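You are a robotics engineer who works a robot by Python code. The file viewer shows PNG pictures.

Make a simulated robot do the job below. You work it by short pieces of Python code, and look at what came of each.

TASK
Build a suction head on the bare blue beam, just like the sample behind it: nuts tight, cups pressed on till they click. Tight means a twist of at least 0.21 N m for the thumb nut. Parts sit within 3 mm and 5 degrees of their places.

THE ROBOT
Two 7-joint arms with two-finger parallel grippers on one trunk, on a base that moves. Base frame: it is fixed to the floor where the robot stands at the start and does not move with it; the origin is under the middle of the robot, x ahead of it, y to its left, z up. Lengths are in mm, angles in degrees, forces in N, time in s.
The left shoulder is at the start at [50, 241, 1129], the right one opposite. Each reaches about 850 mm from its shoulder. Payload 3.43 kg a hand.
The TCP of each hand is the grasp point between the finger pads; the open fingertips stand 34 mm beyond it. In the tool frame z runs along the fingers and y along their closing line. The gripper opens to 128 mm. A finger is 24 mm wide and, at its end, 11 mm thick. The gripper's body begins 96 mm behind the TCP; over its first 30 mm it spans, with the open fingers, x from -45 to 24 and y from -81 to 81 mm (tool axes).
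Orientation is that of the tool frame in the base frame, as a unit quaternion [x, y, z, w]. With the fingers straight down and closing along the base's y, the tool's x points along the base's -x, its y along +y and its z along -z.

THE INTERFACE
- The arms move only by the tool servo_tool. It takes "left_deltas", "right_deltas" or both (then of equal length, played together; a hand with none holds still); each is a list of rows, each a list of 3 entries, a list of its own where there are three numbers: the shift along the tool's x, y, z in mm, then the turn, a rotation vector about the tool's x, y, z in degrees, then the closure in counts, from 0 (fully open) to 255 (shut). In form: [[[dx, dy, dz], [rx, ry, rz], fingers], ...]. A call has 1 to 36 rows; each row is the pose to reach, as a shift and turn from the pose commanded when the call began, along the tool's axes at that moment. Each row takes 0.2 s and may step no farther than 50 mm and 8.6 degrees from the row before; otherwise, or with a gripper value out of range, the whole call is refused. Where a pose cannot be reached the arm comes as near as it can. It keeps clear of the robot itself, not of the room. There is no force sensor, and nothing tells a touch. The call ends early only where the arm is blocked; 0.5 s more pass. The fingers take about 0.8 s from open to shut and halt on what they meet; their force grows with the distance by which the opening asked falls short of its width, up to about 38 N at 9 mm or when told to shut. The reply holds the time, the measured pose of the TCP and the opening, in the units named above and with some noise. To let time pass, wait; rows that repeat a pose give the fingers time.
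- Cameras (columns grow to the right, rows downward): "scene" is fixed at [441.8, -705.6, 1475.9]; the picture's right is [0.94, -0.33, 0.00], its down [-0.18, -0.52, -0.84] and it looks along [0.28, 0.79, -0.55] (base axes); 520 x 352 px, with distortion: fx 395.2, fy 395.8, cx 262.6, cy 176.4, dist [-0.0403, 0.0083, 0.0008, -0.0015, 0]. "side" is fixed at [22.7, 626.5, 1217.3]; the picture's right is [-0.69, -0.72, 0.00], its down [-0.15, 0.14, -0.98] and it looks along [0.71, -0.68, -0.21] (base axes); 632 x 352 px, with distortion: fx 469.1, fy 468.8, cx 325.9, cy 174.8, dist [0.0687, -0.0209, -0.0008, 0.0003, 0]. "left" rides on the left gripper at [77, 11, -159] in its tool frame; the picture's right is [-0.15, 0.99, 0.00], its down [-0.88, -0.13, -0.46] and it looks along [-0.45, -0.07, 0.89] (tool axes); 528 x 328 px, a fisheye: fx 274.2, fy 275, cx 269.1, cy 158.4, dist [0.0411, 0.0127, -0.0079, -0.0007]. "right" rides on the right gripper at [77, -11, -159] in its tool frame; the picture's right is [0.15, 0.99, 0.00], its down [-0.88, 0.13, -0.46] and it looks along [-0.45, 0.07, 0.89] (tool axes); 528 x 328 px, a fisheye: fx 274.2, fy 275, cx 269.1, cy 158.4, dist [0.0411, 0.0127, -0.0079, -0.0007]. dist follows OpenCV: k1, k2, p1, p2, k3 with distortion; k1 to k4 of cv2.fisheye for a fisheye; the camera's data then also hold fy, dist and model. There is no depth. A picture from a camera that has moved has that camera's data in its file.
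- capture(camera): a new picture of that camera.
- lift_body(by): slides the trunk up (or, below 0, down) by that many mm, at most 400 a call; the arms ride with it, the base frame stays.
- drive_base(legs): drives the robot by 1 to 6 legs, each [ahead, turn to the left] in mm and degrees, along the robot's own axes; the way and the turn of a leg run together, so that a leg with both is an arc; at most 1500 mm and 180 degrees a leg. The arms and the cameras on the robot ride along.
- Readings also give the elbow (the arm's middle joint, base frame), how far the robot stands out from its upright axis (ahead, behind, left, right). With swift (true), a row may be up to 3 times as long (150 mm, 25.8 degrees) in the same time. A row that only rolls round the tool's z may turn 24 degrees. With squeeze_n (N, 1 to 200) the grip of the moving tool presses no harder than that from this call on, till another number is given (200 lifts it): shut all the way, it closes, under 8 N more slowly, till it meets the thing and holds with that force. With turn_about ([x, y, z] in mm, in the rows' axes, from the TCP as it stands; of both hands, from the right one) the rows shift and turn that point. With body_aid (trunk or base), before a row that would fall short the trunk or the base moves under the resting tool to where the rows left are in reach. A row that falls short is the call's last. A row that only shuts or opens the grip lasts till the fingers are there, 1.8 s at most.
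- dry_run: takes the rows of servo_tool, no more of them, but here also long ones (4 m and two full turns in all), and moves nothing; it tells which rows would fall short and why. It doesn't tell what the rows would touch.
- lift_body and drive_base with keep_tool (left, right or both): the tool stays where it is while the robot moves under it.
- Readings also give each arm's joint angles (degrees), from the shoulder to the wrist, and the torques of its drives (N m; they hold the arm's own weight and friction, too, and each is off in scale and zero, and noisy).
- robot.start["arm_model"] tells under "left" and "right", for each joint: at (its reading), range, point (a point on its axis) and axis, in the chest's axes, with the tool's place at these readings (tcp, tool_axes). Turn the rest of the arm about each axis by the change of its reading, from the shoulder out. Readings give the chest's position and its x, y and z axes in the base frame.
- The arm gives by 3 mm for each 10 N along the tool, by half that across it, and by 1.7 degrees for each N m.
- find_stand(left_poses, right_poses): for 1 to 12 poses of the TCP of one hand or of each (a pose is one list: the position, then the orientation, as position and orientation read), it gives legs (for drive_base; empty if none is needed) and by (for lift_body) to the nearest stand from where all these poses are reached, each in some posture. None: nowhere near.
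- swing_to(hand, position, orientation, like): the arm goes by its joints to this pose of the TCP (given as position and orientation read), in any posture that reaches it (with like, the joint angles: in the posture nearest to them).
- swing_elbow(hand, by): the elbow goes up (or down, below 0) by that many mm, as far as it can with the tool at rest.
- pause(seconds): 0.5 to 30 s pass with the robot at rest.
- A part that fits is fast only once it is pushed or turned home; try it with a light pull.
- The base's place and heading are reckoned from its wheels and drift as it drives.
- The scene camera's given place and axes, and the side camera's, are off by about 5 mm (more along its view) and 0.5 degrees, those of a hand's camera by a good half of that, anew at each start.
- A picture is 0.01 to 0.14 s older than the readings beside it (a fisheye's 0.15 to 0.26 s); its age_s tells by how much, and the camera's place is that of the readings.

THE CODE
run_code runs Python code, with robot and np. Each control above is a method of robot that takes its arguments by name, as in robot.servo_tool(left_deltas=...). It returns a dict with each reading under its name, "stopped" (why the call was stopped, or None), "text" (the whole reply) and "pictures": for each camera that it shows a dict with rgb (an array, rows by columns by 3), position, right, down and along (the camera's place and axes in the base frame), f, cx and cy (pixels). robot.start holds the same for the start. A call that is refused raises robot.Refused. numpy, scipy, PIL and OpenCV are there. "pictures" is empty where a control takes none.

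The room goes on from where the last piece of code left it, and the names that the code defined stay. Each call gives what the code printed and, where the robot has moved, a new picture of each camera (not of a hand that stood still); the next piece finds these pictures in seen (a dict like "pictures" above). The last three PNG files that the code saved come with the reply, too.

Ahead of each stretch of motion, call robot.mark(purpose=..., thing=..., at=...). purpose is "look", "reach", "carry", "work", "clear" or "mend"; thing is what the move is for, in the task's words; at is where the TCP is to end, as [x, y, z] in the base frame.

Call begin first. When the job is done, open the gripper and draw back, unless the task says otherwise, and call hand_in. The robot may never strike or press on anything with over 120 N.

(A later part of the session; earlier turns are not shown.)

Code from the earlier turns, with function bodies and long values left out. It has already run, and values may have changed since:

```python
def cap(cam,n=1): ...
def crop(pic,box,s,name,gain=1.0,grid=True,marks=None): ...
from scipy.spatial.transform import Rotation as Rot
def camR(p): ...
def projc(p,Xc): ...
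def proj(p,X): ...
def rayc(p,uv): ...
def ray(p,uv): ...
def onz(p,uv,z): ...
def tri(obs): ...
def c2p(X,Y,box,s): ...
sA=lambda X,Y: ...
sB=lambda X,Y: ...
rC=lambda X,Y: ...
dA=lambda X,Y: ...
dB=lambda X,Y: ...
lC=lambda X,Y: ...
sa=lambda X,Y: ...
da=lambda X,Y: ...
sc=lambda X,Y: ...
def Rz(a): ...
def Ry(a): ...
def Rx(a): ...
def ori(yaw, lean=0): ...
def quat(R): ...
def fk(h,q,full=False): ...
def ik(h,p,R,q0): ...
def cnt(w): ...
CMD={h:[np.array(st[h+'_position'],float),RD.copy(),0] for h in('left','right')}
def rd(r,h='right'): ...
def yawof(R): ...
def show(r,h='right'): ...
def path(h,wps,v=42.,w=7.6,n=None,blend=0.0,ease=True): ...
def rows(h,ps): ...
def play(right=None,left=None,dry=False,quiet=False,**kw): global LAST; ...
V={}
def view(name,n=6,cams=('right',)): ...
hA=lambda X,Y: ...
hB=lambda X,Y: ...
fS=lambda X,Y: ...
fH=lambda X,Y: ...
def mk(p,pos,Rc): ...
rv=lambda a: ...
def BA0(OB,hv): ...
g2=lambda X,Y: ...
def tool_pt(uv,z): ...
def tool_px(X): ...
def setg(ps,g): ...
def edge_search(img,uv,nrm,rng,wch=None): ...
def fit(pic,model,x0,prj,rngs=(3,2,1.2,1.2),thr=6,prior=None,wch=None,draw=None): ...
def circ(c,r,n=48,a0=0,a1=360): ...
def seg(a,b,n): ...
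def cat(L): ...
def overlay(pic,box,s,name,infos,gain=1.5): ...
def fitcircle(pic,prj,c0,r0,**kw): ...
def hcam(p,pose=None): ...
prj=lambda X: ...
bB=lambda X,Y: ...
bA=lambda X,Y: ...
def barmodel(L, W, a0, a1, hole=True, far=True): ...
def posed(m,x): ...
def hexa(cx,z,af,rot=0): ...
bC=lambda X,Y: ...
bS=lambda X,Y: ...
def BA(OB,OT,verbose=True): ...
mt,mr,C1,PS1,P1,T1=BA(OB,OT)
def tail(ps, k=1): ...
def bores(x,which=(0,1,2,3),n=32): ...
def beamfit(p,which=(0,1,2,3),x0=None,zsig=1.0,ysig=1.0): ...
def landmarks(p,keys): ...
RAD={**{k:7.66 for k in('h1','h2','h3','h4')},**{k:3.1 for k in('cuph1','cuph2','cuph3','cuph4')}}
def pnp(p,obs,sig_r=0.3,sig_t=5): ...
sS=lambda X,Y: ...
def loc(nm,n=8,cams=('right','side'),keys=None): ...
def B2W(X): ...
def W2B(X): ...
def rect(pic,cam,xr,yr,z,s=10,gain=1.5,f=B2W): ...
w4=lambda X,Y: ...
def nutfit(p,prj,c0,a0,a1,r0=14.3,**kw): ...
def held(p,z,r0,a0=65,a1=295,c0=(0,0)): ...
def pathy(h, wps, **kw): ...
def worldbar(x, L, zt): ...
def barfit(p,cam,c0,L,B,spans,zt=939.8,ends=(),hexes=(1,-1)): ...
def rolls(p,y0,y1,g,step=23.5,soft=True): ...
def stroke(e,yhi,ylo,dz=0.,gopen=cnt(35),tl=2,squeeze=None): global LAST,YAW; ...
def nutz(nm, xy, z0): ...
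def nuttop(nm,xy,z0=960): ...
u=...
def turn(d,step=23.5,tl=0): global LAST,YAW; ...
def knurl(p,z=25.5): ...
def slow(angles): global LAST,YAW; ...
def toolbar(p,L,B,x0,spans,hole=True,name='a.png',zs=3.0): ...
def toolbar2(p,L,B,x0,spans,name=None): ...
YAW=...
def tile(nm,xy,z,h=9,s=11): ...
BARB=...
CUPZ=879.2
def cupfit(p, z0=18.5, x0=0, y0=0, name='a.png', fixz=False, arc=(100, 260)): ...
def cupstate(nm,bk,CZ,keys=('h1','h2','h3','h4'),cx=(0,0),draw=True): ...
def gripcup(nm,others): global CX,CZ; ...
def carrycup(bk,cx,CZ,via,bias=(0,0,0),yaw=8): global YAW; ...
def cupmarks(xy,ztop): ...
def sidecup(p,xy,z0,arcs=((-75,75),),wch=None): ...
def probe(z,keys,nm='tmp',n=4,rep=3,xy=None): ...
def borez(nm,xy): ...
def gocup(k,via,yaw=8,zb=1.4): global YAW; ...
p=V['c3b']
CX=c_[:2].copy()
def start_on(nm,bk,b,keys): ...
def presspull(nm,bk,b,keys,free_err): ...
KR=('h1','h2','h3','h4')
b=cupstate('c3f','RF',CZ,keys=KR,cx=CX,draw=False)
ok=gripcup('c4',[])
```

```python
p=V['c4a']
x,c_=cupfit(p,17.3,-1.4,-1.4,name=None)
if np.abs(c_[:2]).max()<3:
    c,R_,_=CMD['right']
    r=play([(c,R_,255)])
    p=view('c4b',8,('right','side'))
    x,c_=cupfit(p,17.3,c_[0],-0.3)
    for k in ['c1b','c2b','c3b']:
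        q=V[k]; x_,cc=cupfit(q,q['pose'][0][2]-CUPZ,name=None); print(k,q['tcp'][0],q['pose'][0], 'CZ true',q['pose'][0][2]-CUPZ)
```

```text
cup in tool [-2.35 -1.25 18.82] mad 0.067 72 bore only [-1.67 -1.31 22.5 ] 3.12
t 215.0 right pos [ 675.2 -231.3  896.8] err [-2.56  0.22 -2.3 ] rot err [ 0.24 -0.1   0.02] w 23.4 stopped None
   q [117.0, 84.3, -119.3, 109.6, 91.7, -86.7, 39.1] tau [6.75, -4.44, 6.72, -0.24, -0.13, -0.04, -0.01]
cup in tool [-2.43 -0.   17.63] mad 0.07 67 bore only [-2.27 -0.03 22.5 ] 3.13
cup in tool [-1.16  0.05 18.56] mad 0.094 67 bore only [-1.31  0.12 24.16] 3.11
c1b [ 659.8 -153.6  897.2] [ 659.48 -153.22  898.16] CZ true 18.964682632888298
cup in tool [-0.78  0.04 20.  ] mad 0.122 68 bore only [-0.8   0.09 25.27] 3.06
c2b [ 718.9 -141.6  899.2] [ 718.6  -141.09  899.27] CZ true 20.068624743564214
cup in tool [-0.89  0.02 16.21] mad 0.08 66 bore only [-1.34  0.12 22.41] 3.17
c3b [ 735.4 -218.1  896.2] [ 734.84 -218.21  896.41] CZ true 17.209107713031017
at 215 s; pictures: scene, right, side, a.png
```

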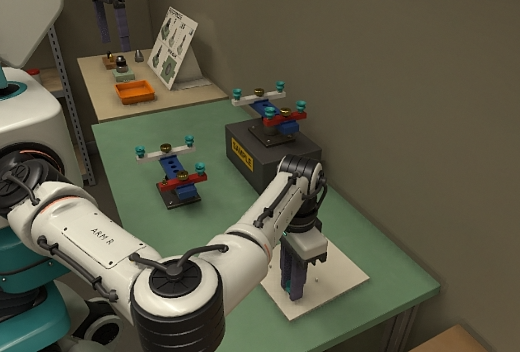

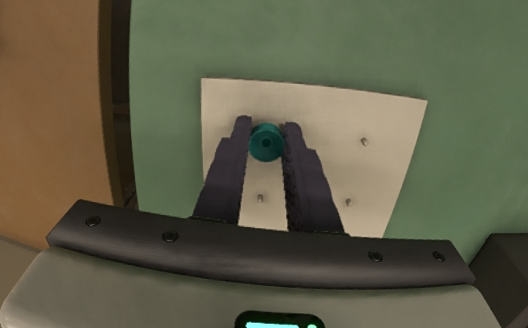

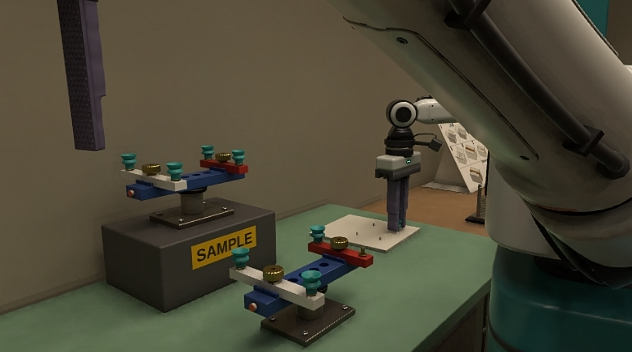

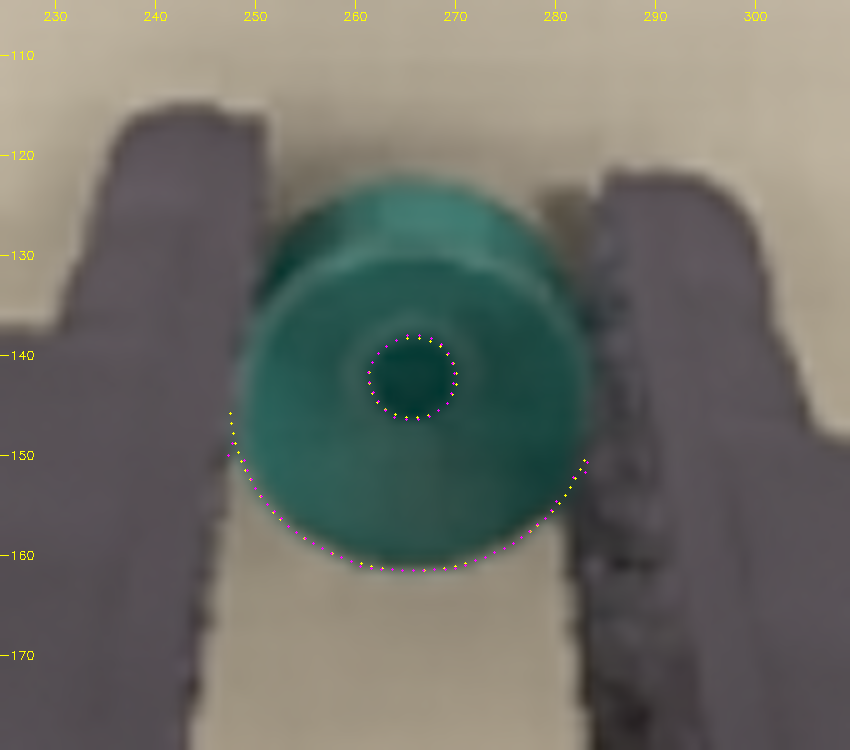

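```python
CZ=17.95
x,c_=cupfit(V['c4b'],CZ,-2.5,0,name=None); CX=c_[:2].copy(); print(CX)
# hover errors seen so far (actual - cmd) at the barbs
for k in ['c1c','c2c','c3c']: print(k,V[k]['cmd'][0].round(1),(V[k]['pose'][0]-V[k]['cmd'][0]).round(2), np.degrees(Rot.from_matrix(V[k]['pose'][1]@V[k]['cmd'][1].T).as_rotvec()).round(2))
for k in V:
    if 'pose' in V[k] and V[k]['cmd'][0][0]<545 and 60<V[k]['cmd'][0][1]<160: print(k,V[k]['cmd'][0].round(1),(V[k]['pose'][0]-V[k]['cmd'][0]).round(2))
```

```text
cup in tool [-2.46  0.   17.68] mad 0.068 67 bore only [-2.56  0.01 23.15] 3.15
[-2.56  0.01]
c1c [ 574.6  268.4 1000.4] [-3.3  -1.38 -0.2 ] [-0.    0.   -0.03]
c2c [ 442.1  249.6 1002.5] [0.25 0.04 0.57] [ 0.32  0.3  -0.15]
c3c [573.1 116.3 999.3] [-0.88  0.83 -2.17] [0.1  0.17 0.05]
b0 [ 538.1   60.3 1010. ] [-0.72 -0.36 -0.59]
b1 [527.7 111.4 994.5] [ 0.57 -0.56  0.45]
b2 [526.4 111.2 981. ] [0.04 1.57 8.4 ]
b3 [526.7 109.5 986. ] [-0.39  0.27  0.86]
b4 [527.2 110.3 965. ] [-0.71  0.19  4.48]
b5 [527.9 110.9 965.5] [-1.4  -0.37  3.94]
b6 [527.4 110.6 969.5] [-0.62  1.07 -0.11]
n2 [529.5 111.2 998. ] [ 0.83 -0.66  0.25]
n3 [528.9 111.8 990.5] [1.41 0.01 1.37]
n4 [528.5 111.4 987.3] [ 1.58 -0.02  1.05]
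n5 [528.9 111.1 985. ] [-0.    0.69  2.06]
n6 [528.9 111.1 985.6] [-0.09  0.82 -0.5 ]
n8 [528.9 111.  982.6] [-0.53  0.93 -0.19]
n9 [528.9 111.  982.6] [-0.57  1.12  0.12]
n10 [528.9 111.  982.6] [-0.49  1.21  0.2 ]
n11 [528.9 111.  982.6] [-0.38  1.31  0.62]
at 215 s; pictures: none, as the robot has not moved
```

```python
r=carrycup('RN',CX,CZ,[[545,20,1015]],bias=(-0.3,0.3,0),yaw=8)
print(RAD)
view('c4c',8,('right','side'))
ob=landmarks(V['c4c'],['h1','h2','h3','h4']); print(ob)
p=V['c4c']; cam=hcam(p,p['tcp']); crop(p,(150,20,528,250),3,'a.png',1.4,marks=proj(cam,[P1[k] for k in ['h1','h2','h3','h4','screwNR','screwNL']]))
```

```text
18
t 218.7 right pos [483.3 102.6 998.2] err [ 1.03 -1.18 -2.35] rot err [ 0.24 -0.1   0.02] w 23.4 stopped None
   q [125.2, 24.3, -105.7, 118.3, 118.6, -75.8, 100.4] tau [10.0, 0.61, 5.42, -2.59, -0.11, -0.08, 0.0]
{'h1': 7.66, 'h2': 7.66, 'h3': 7.66, 'h4': 7.66, 'cuph1': 3.1, 'cuph2': 3.1, 'cuph3': 3.1, 'cuph4': 3.1, 'nut2': 3.0, 'cWF': 3.1, 'nW': 3.1, 'nR': 3.1}
drop h3 7.46 0.06
drop h4 17.41 0.05
{'h1': (np.float64(368.99298264212285), np.float64(177.20361756836846)), 'h2': (np.float64(347.4445559527023), np.float64(174.3885923543989))}
at 219 s; pictures: scene, right, side, a.png
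```

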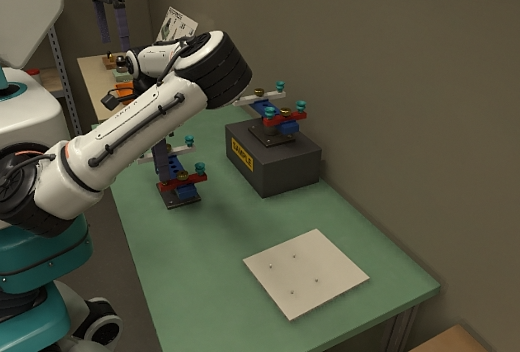

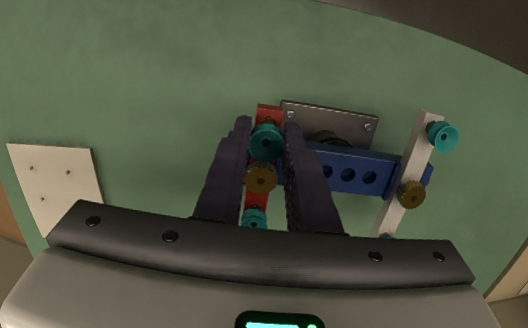

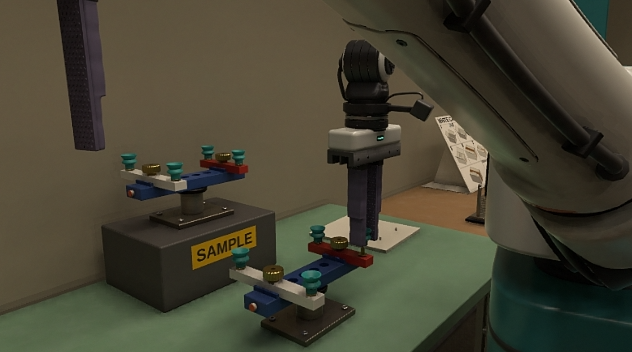

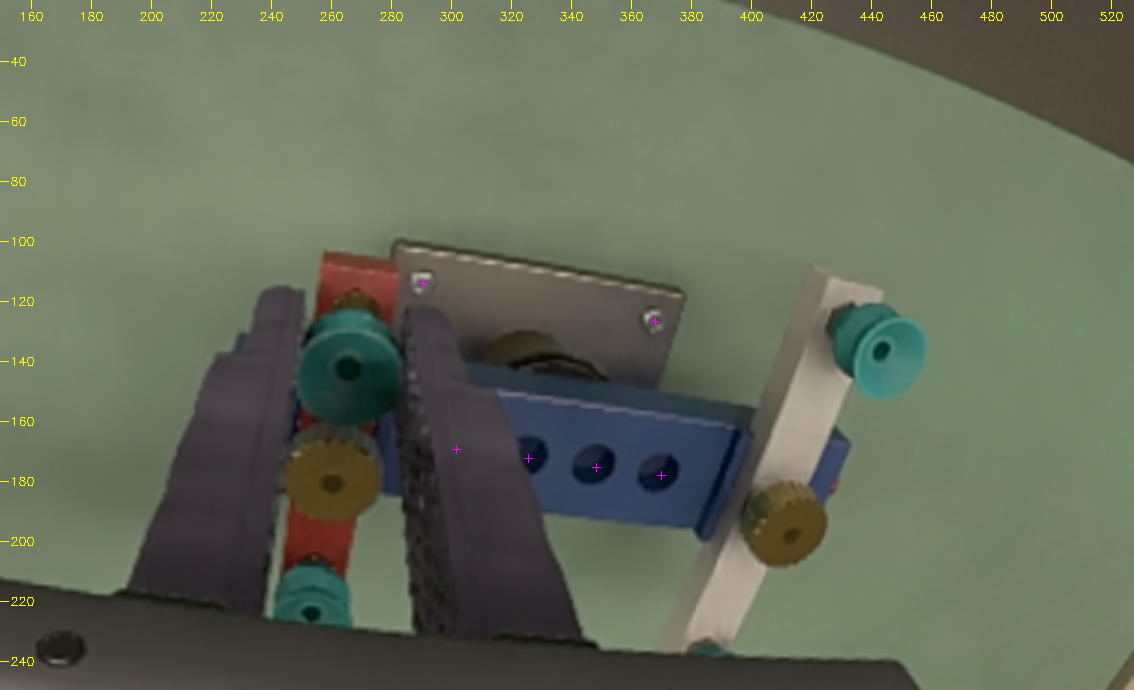

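```python
print(P1['nR'],P1['nW'],P1['cWF'])
P1['cWN']=np.array([441.62,250.4,962.1]); RAD['cWN']=3.1
p=V['c4c']
x,c_=cupfit(p,CZ,CX[0],CX[1],name=None)
for keys in (['h1','h2'],['h1','h2','nR'],['h1','h2','nR','nW'],['h1','h2','nR','cWN'],['h1','h2','nR','nW','cWN']):
    p.pop('cam',None)
    ob=landmarks(p,keys); t,R=pnp(p,ob)
    b=t+R@np.array([c_[0],c_[1],CZ+24.5]); print(list(ob),'cup bottom',b,'off barb',(b-BARB['RN'])[:2])
cam=hcam(p,p['pose'])
# red bar's end and the hex flange as a direct check
a=np.radians(7.9)
crop(p,(235,92,300,200),10,'a.png',1.6,marks=proj(cam,np.vstack([circ(BARB['RN']+[0,0,942.5],6.5,18),circ(P1['nR'],3.1,12)])))
u=proj(C1['side'],BARB['RN']+[0,0,955])[0].astype(int); crop(V['c4c_side'],(u[0]-30,u[1]-25,u[0]+30,u[1]+22),16,'b.png',1.5)
```

```text
[529.5 111.2 957.3] [508.85 259.7  957.3 ] [574.8  268.5  961.45]
cup in tool [-2.49 -0.12 17.51] mad 0.108 58 bore only [-2.68 -0.09 23.15] 3.09
 pnp [483.69 103.33 999.23] d(read) [ 0.39  0.73  1.03 -0.08 -0.02  0.19] d(cmd) [ 1.42 -0.45 -1.32] [ 0.16 -0.11  0.22] res 0.03
['h1', 'h2'] cup bottom [486.44 103.75 956.79] off barb [ 1.94 -0.7 ]
 pnp [ 483.14  102.83 1000.06] d(read) [-0.16  0.23  1.86 -0.05 -0.03  0.13] d(cmd) [ 0.88 -0.95 -0.49] [ 0.19 -0.12  0.15] res 0.08
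['h1', 'h2', 'nR'] cup bottom [485.91 103.26 957.62] off barb [ 1.41 -1.19]
 pnp [ 483.16  102.83 1000.  ] d(read) [-0.14  0.23  1.8  -0.04 -0.05  0.14] d(cmd) [ 0.89 -0.95 -0.55] [ 0.19 -0.15  0.17] res 0.09
['h1', 'h2', 'nR', 'nW'] cup bottom [485.94 103.27 957.56] off barb [ 1.44 -1.18]
 pnp [ 482.95  102.8  1000.3 ] d(read) [-0.35  0.2   2.1  -0.09 -0.08  0.11] d(cmd) [ 0.68 -0.98 -0.25] [ 0.14 -0.18  0.14] res 0.06
['h1', 'h2', 'nR', 'cWN'] cup bottom [485.76 103.2  957.85] off barb [ 1.26 -1.25]
 pnp [ 482.97  102.82 1000.26] d(read) [-0.33  0.22  2.06 -0.1  -0.08  0.11] d(cmd) [ 0.7  -0.97 -0.29] [ 0.14 -0.18  0.14] res 0.06
['h1', 'h2', 'nR', 'nW', 'cWN'] cup bottom [485.77 103.22 957.82] off barb [ 1.27 -1.23]
Traceback (most recent call last):
  File "code105", line 12, in <module>
    crop(p,(235,92,300,200),10,'a.png',1.6,marks=proj(cam,np.vstack([circ(BARB['RN']+[0,0,942.5],6.5,18),circ(P1['nR'],3.1,12)])))
                                                          ~~~~~~~~~^^^^^^^^^^^^^^^^^^^^^^^^^^^^^^^^^^^^^^^^^^^^^^^^^^^^^^^^^^^^^
ValueError: all the input array dimensions except for the concatenation axis must match exactly, but along dimension 1, the array at index 0 has size 18 and the array at index 1 has size 12
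at 219 s; pictures: none, as the robot has not moved
```

```python
ax=(BARB['RF']-BARB['RN']); ax/=np.linalg.norm(ax); ay=np.array([-ax[1],ax[0],0])
m=[BARB['RN']+ax*s+ay*t_+[0,0,939.8] for s in(-14,-10,-6,-2) for t_ in(-10,10)]
crop(p,(235,92,300,200),10,'a.png',1.6,marks=proj(cam,np.vstack([circ(BARB['RN']+[0,0,942.5],6.5,18)[0],circ(P1['nR'],3.1,12)[0],m])))
u=proj(C1['side'],BARB['RN']+[0,0,955])[0].astype(int); crop(V['c4c_side'],(u[0]-30,u[1]-25,u[0]+30,u[1]+22),16,'b.png',1.5)
# the same landmarks in the pictures of the third cup
for k in ['c3c','c3e','c3q']:
    q=V[k]; cam_=hcam(q,q['pose'])
    c1,r1,i1=fitcircle(q,lambda X:proj(cam_,X),P1['nR'],3.1,rngs=(3,2,1.2,1))
    c2,r2,i2=fitcircle(q,lambda X:proj(cam_,X),BARB['RN']+[0,0,953.1],1.9,rngs=(2,1.2,1))
    print(k,c1,round(r1,2),c2,round(r2,2),round(i2['mad'],2))
```

```text
c3c [529.39 111.2  957.3 ] 3.36 [484.82 104.66 953.1 ] 1.58 0.03
c3e [529.41 111.05 957.3 ] 3.28 [484.91 104.53 953.1 ] 1.58 0.02
c3q [529.35 111.22 957.3 ] 3.28 [484.71 104.59 953.1 ] 1.55 0.05
at 219 s; pictures: a.png, b.png
```

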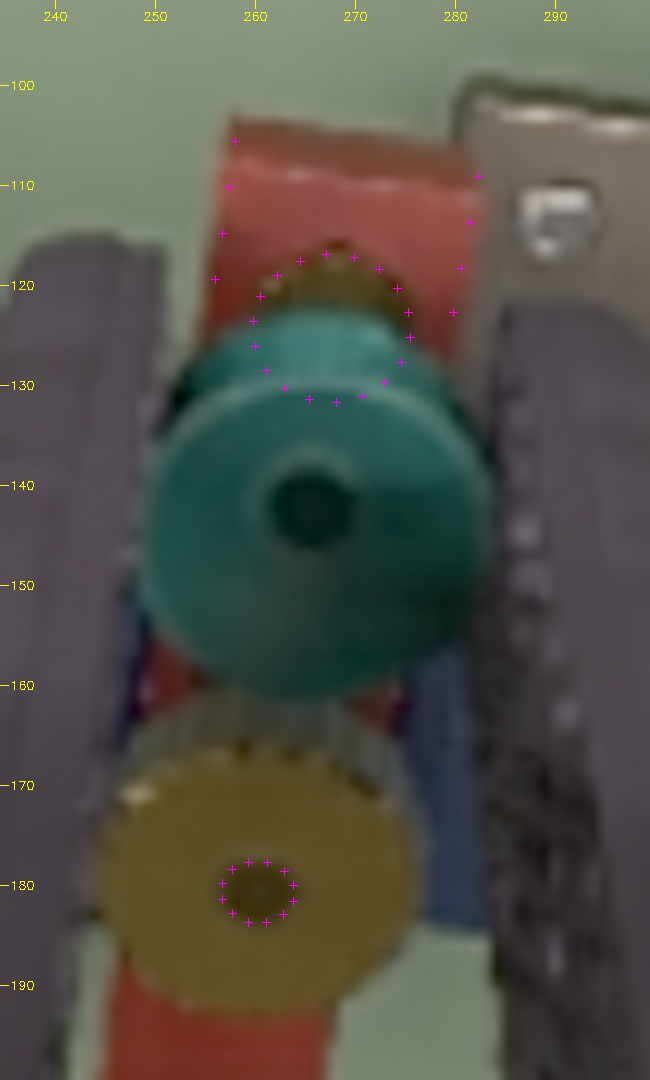

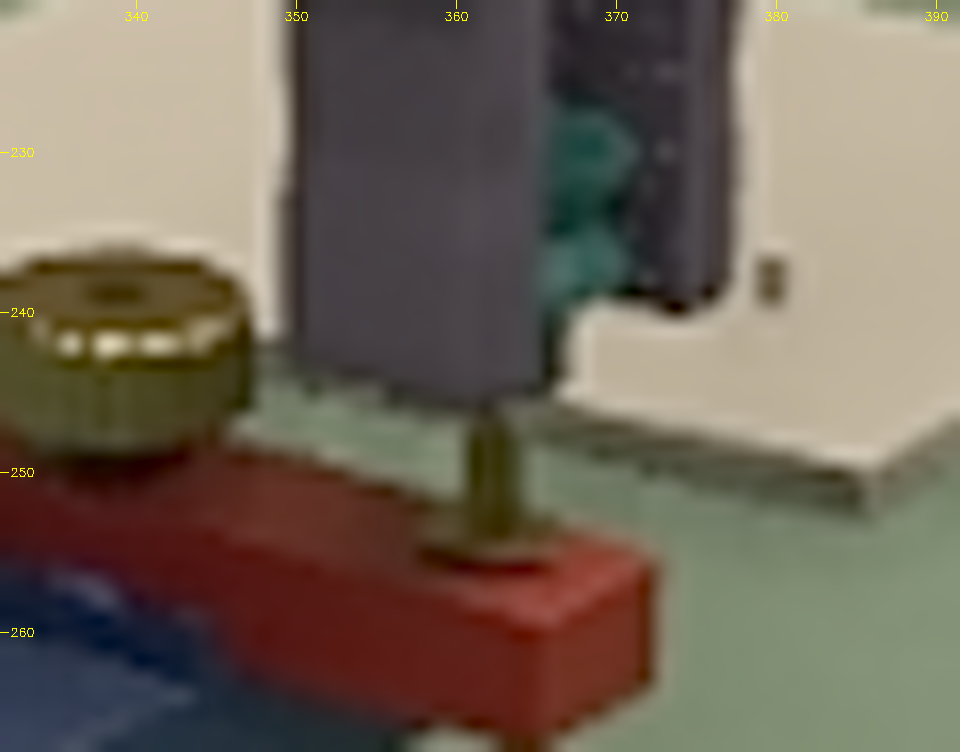

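```python
BARB['RN']=np.array([484.65,104.55,0.])
KN=('h1','h2','nR','cWN')
b=np.array([485.77,103.22,957.82])
c,R_,_=CMD['right']; e=c+np.r_[-(b-BARB['RN'])[:2]*0.9,0]; dz=b[2]-951.8
ps=path('right',[(e+[0,0,-2.0],R_,255),(e+[0,0,-dz],R_,255)],v=2.2,blend=0.3)
r=play(tail(ps,1))
b=cupstate('c4d','RN',CZ,keys=KN,cx=CX,draw=False)
```

```text
t 220.0 right pos [481.4 105.  995.2] err [0.14 0.02 0.67] rot err [ 0.35 -0.09  0.02] w 23.4 stopped None
   q [124.9, 23.8, -105.9, 118.5, 118.1, -75.2, 101.1] tau [9.18, 0.77, 4.62, -2.15, -0.11, -0.02, 0.0]
 pnp [480.77 104.61 996.24] d(read) [-0.63 -0.39  1.04 -0.17 -0.11  0.1 ] d(cmd) [-0.49 -0.37  1.71] [ 0.18 -0.2   0.12] res 0.11
cup in tool [-1.97 -0.12 16.44] mad 0.094 61 bore only [-2.61 -0.04 23.15] 3.1
c4d cup bottom [483.51 105.07 953.8 ] off barb [-1.14  0.52]
at 220 s; pictures: scene, right, side
```

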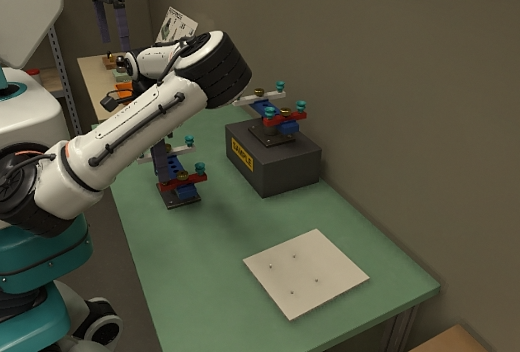

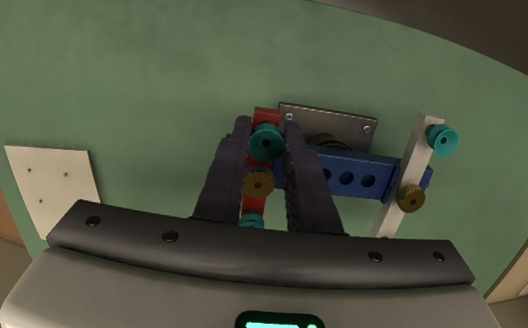

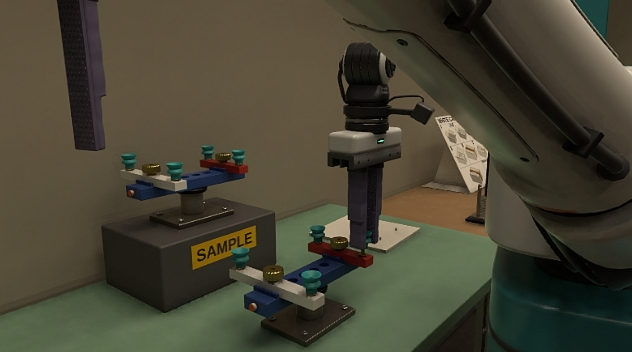

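```python
c,R_,_=CMD['right']
robot.mark(purpose='mend',thing='cup',at=(c+[1.0,-0.45,-2.5]).round(1).tolist())
ps=[(c+np.array(d),R_,255) for d in([0.6,-0.25,1.2],[1.0,-0.45,1.5],[1.0,-0.45,0.6],[1.0,-0.45,-1.0],[1.0,-0.45,-2.0])]
r=play(tail(ps,1))
b=cupstate('c4e','RN',CZ,keys=KN,cx=CX,draw=False)
```

```text
t 221.3 right pos [482.2 103.7 990. ] err [-0.06 -0.83 -2.53] rot err [ 0.35 -0.09  0.02] w 23.4 stopped None
   q [124.4, 24.0, -106.3, 118.8, 117.4, -74.8, 101.2] tau [9.84, 0.38, 5.35, -2.97, -0.11, -0.13, -0.03]
 pnp [481.92 103.72 992.94] d(read) [-0.28  0.02  2.94 -0.09 -0.09  0.08] d(cmd) [-0.34 -0.81  0.41] [ 0.26 -0.18  0.1 ] res 0.09
cup in tool [-2.45 -0.13 17.52] mad 0.136 65 bore only [-2.66 -0.07 23.15] 3.11
c4e cup bottom [484.7  104.22 950.5 ] off barb [ 0.05 -0.33]
at 221 s; pictures: scene, right, side
```

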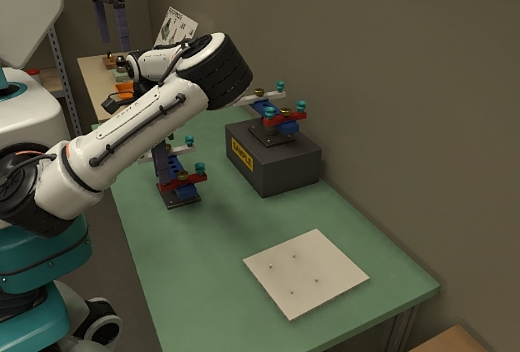

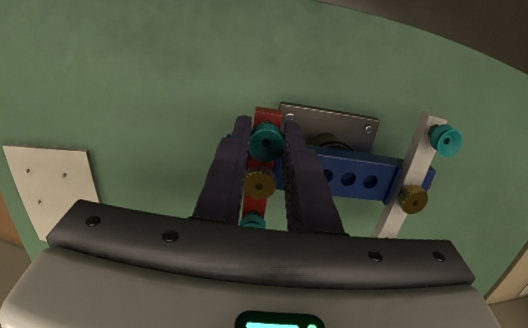

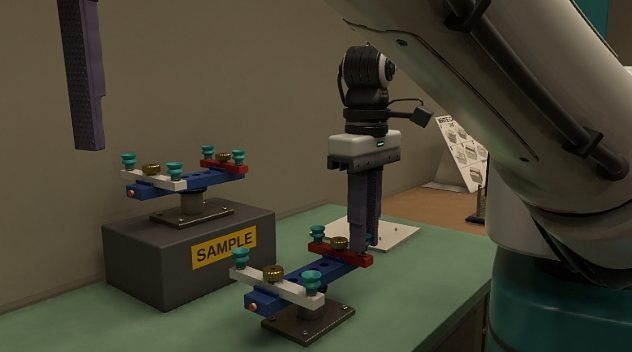

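```python
ok=presspull('c4','RN',b,KN,0.2); print(ok)
for k in['c4p','c4q']:
    if k in V: print(k,V[k]['pose'][0].round(2),(V[k]['pose'][0]-V[k]['cmd'][0]).round(2))
```

```text
t 223.0 right pos [481.9 102.9 983.5] err [-0.33 -1.86  6.25] rot err [ 0.25 -0.33  0.02] w 23.4 stopped None
   q [123.7, 23.6, -106.7, 119.1, 116.2, -74.2, 102.0] tau [4.13, -2.22, 1.4, 0.23, 0.18, 1.03, -0.02]
 pnp [482.06 104.11 985.4 ] d(read) [ 0.16  1.21  1.9  -0.05 -0.06  0.03] d(cmd) [-0.16 -0.65  8.15] [ 0.2  -0.39  0.05] res 0.06
cup in tool [-2.38 -0.13 17.35] mad 0.096 57 bore only [-2.66 -0.05 23.15] 3.11
c4p cup bottom [484.99 104.58 942.97] off barb [0.34 0.03]
t 224.3 right pos [482.1 102.8 983.5] err [-0.13 -1.96 -3.5 ] rot err [ 0.35 -0.09  0.02] w 23.4 stopped None
   q [123.7, 23.8, -106.6, 119.1, 116.4, -74.3, 101.7] tau [10.41, 0.69, 5.98, -2.99, -0.1, -0.21, -0.03]
 pnp [482.41 104.09 985.37] d(read) [ 0.31  1.29  1.87 -0.22 -0.    0.21] d(cmd) [ 0.19 -0.67 -1.63] [ 0.13 -0.09  0.23] res 0.06
cup in tool [-2.92 -0.03 18.46] mad 0.09 58 bore only [-2.7  -0.04 23.15] 3.07
c4q cup bottom [485.16 104.53 942.93] off barb [ 0.51 -0.02]
lifted by -0.04398006103326679
True
c4p [482.06 104.11 985.4 ] [-0.16 -0.65  8.15]
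c4q [482.41 104.09 985.37] [ 0.19 -0.67 -1.63]
at 224 s; pictures: scene, right, side, a.png, b.png
```

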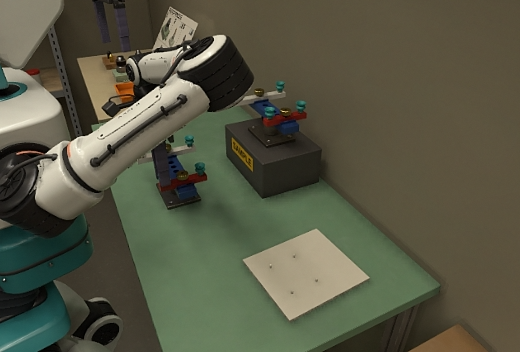

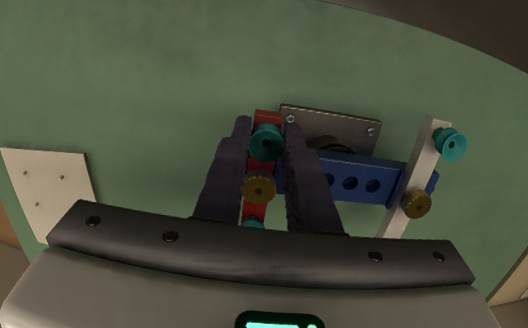

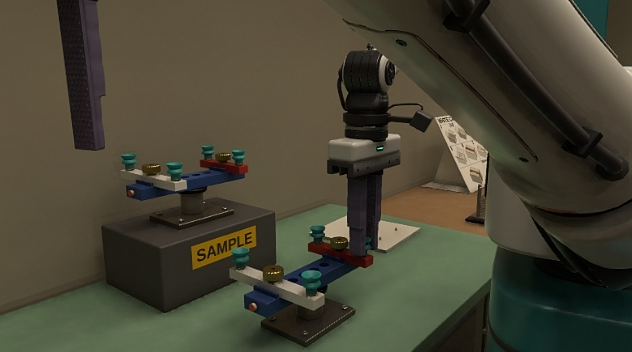

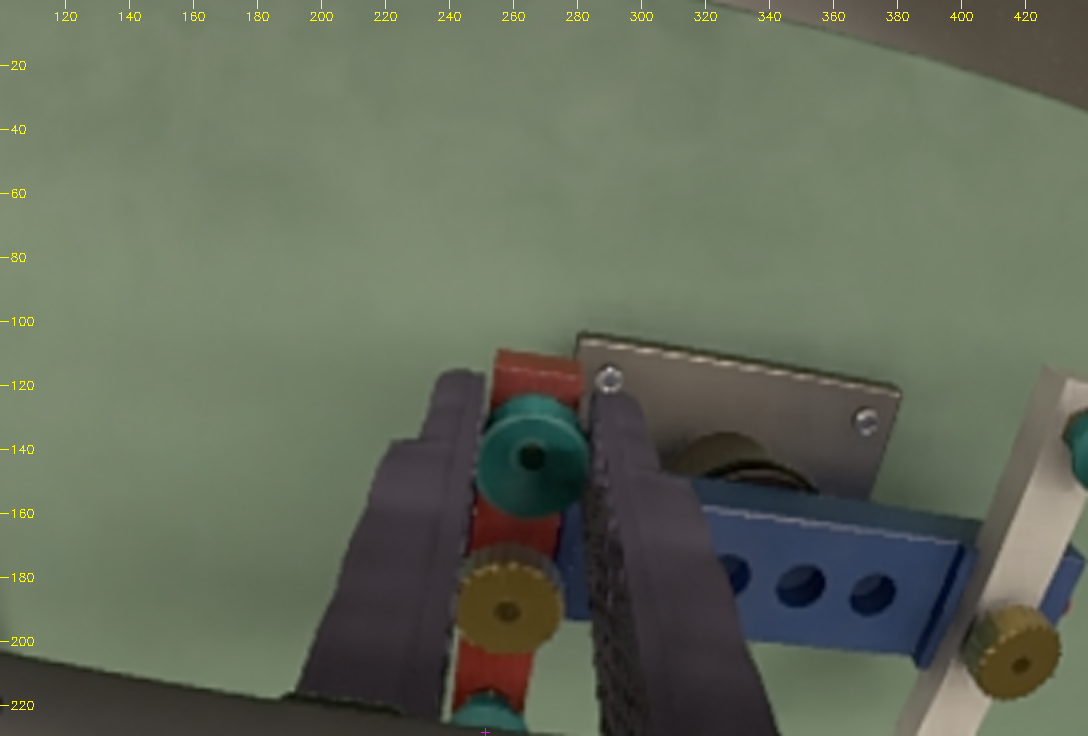

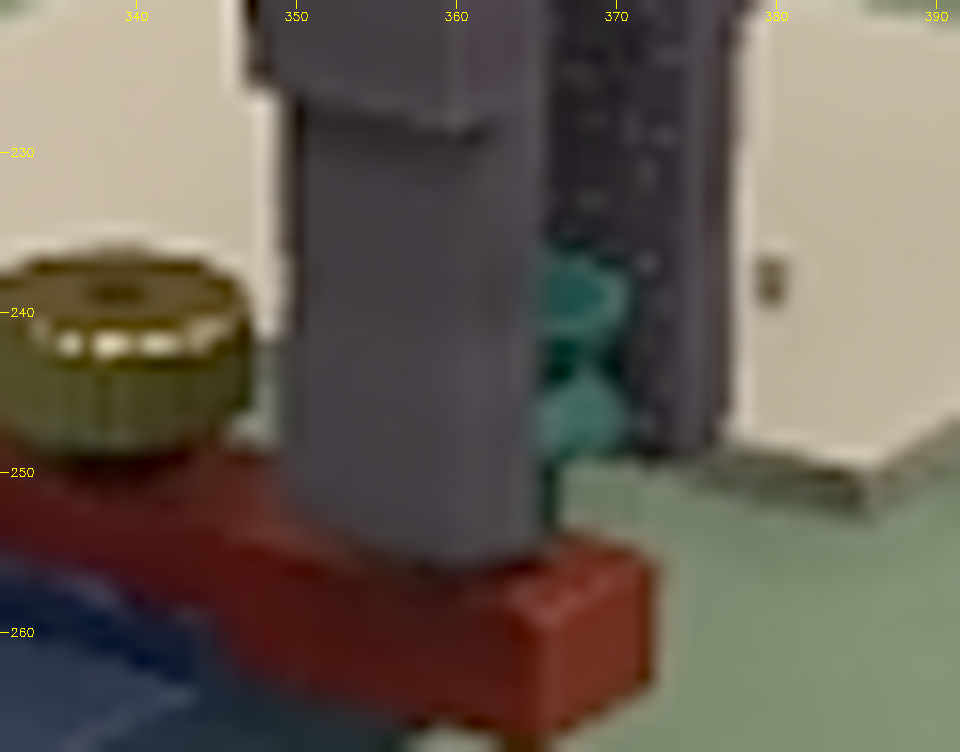

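```python
c=CMD['right'][0]; g=cnt(44)
ps=[(c,ori(YAW),g)]+pathy('right',[(np.r_[c[:2],1035],YAW,g),([480,40,1085],YAW,cnt(80)),([490,-80,1100],YAW,cnt(100))],v=40,blend=0.6)
ps=[(a,b_,min(g,gg)) for a,b_,gg in ps]
print(np.array([np.r_[p[0],p[2]] for p in ps]).round(1))
a=robot.dry_run(right_deltas=rows('right',ps))['text']; print(a[:300])
if 'every row' in a:
    robot.mark(purpose='clear',thing='suction head',at=ps[-1][0].round(1).tolist())
    r=play(ps)
```

```text
[[ 482.2  104.8  987.   167. ]
 [ 482.2  104.8  995.5  167. ]
 [ 482.2  103.6 1020.3  167. ]
 [ 481.6   86.9 1048.6  148. ]
 [ 480.6   57.9 1071.1  116. ]
 [ 481.3   25.7 1086.    91. ]
 [ 484.2  -10.4 1091.3   79. ]
 [ 487.2  -46.5 1095.8   67. ]
 [ 489.3  -71.6 1099.    59. ]
 [ 490.   -80.  1100.    56. ]]
every row is in reach
t 227.6 right pos [ 492.1  -79.6 1097.6] err [ 2.1  0.4 -2.4] rot err [ 0.44  0.26 -0.09] w 102.4 stopped None
   q [139.8, 61.2, -97.8, 129.5, 131.7, -101.7, 85.8] tau [6.36, -3.41, 4.39, -3.29, -0.08, -0.15, -0.06]
at 228 s; pictures: scene, right, side
```

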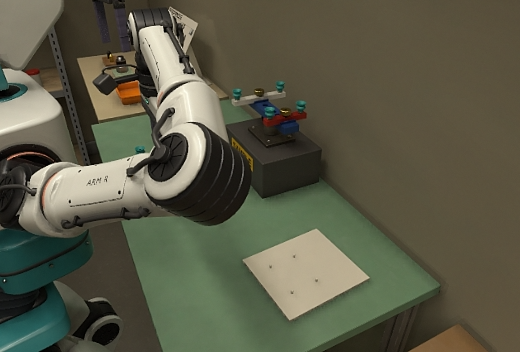

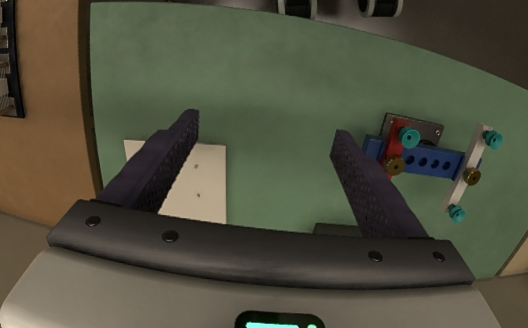

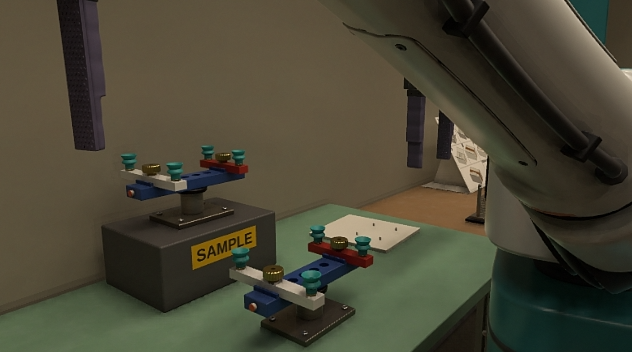

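```python
view('fin',16,('right','side'))
p=V['fin_side']
for k in BARB:
    z,inf=sidecup(p,BARB[k][:2],967.4); print(k,round(z,2),round(inf['mad'],2),inf['n'])
crop(p,(215,210,390,345),6,'a.png',1.5)
crop(p,(105,135,265,235),6.5,'b.png',1.5)
crop(V['fin'],(350,100,520,235),6,'c.png',1.4)
```

```text
RN 967.14 0.08 24
RF 966.87 0.18 24
WN 967.98 0.11 24
WF 967.43 0.23 22
at 228 s; pictures: a.png, b.png, c.png
```

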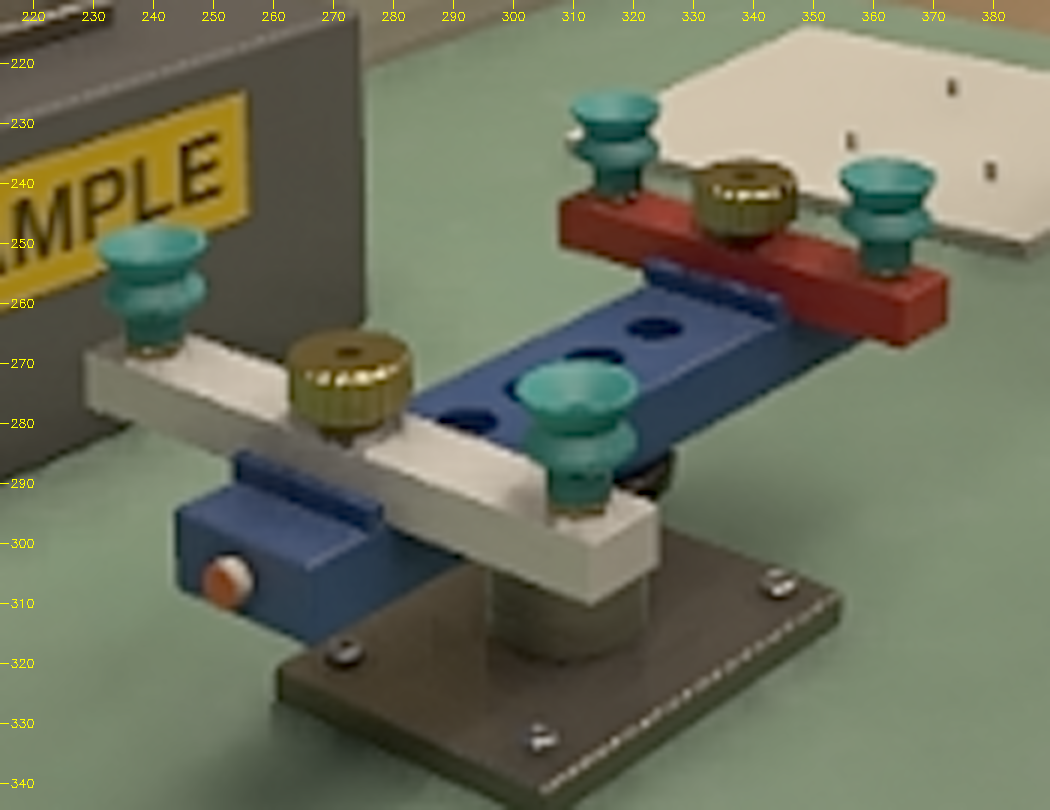

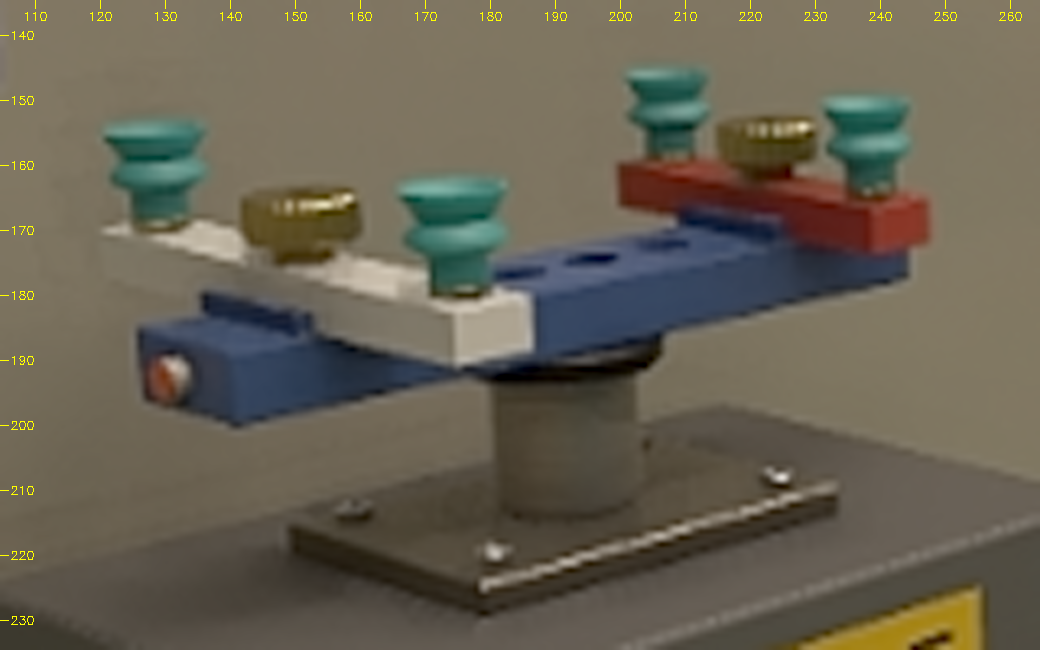

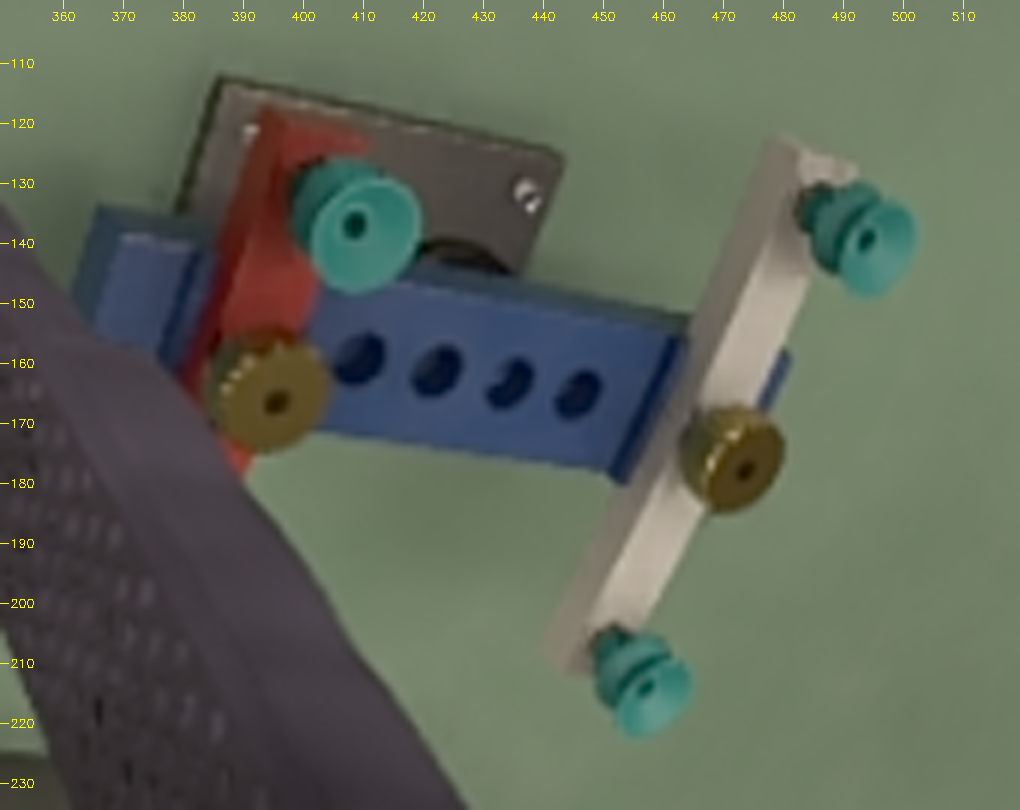

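```python
for k in ['c3b_side','c3c_side','c3q_side','c4b_side','c4c_side','c4q_side','fin_side']:
    if k in V: print(k,[round(sidecup(V[k],BARB[b_][:2],967.4)[0],2) for b_ in('WN','WF')])
# triangulate bores from side + hand pictures
def bore(q,xy):
    cam=hcam(q,q['pose']); c1,r1,i1=fitcircle(q,lambda X:proj(cam,X),np.r_[xy,962.1],3.1,rngs=(3,2,1.2,1)); return c1.round(2),round(r1,2),round(i1['mad'],2)
for k in['c4c','c4q']: print(k,'WN',bore(V[k],BARB['WN'][:2]))
for k in['c3c','c3q']: print(k,'WF',bore(V[k],BARB['WF'][:2]),'WN',bore(V[k],BARB['WN'][:2]))
p=V['fin_side']; cam=C1['side']
from PIL import Image
ims=[]
for k in BARB:
    u=proj(cam,BARB[k]+[0,0,952])[0]; s=469/np.dot(BARB[k]+[0,0,952]-np.array(cam['position']),cam['along'])
    im=np.asarray(p['rgb'],np.float32); S=14/s
    M=np.array([[S,0,150-S*u[0]],[0,S,260-S*u[1]]])*[[1],[1]]
    import cv2
    ims.append(cv2.warpAffine(im,np.array([[S,0,200-S*u[0]],[0,S,300-S*u[1]]]),(400,600),flags=cv2.INTER_CUBIC))
Image.fromarray(np.clip(np.hstack(ims)*1.7,0,255).astype(np.uint8)).save('a.png')
```

```text
c3b_side [np.float64(967.98), np.float64(967.44)]
c3c_side [np.float64(967.97), np.float64(967.41)]
c3q_side [np.float64(967.98), np.float64(967.39)]
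c4b_side [np.float64(967.97), np.float64(967.43)]
c4c_side [np.float64(967.99), np.float64(967.42)]
c4q_side [np.float64(967.99), np.float64(967.42)]
fin_side [np.float64(967.98), np.float64(967.43)]
c4c WN (array([441.68, 250.36, 962.1 ]), np.float64(3.0), 0.03)
c4q WN (array([441.65, 250.38, 962.1 ]), np.float64(3.03), 0.04)
c3c WF (array([574.44, 268.25, 962.1 ]), np.float64(2.9), 0.04) WN (array([441.83, 250.62, 962.1 ]), np.float64(3.07), 0.05)
c3q WF (array([574.56, 268.43, 962.1 ]), np.float64(3.03), 0.04) WN (array([441.8 , 250.43, 962.1 ]), np.float64(3.08), 0.06)
at 228 s; pictures: a.png
```

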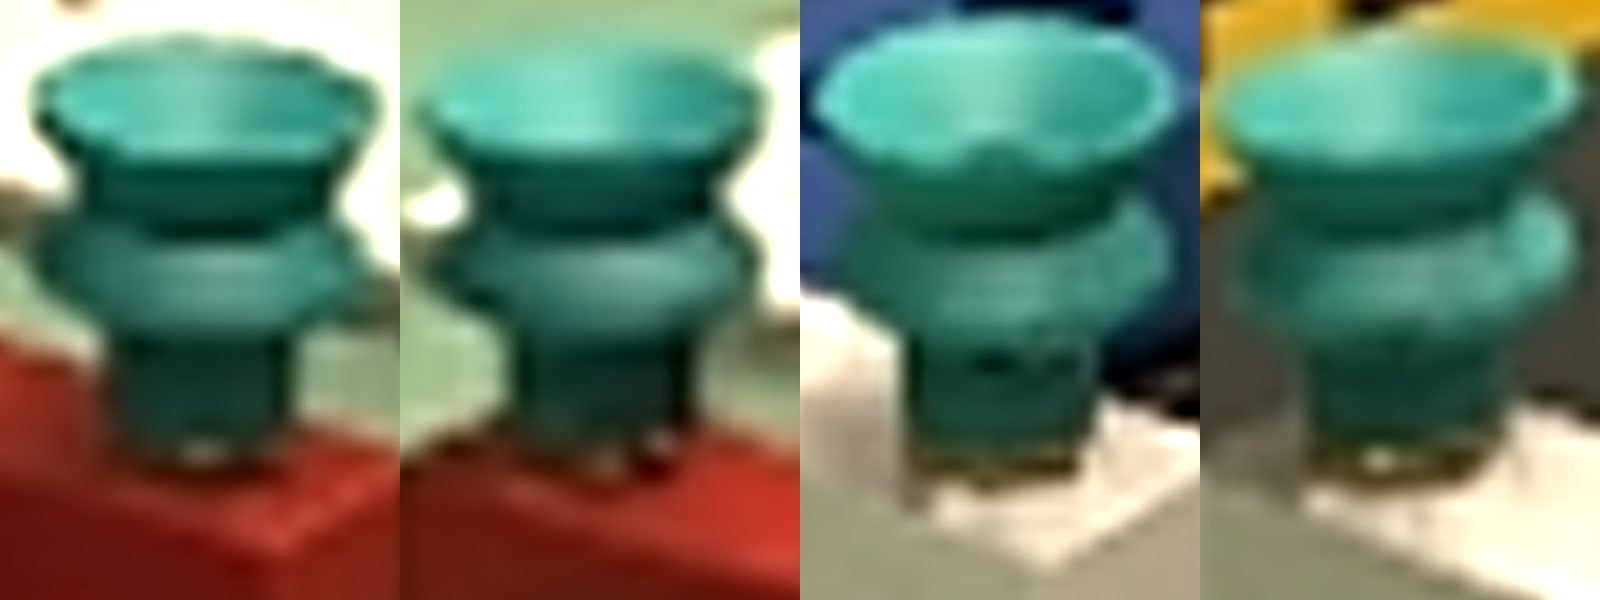

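Request:
hand_in()

```text
Handed in.
```

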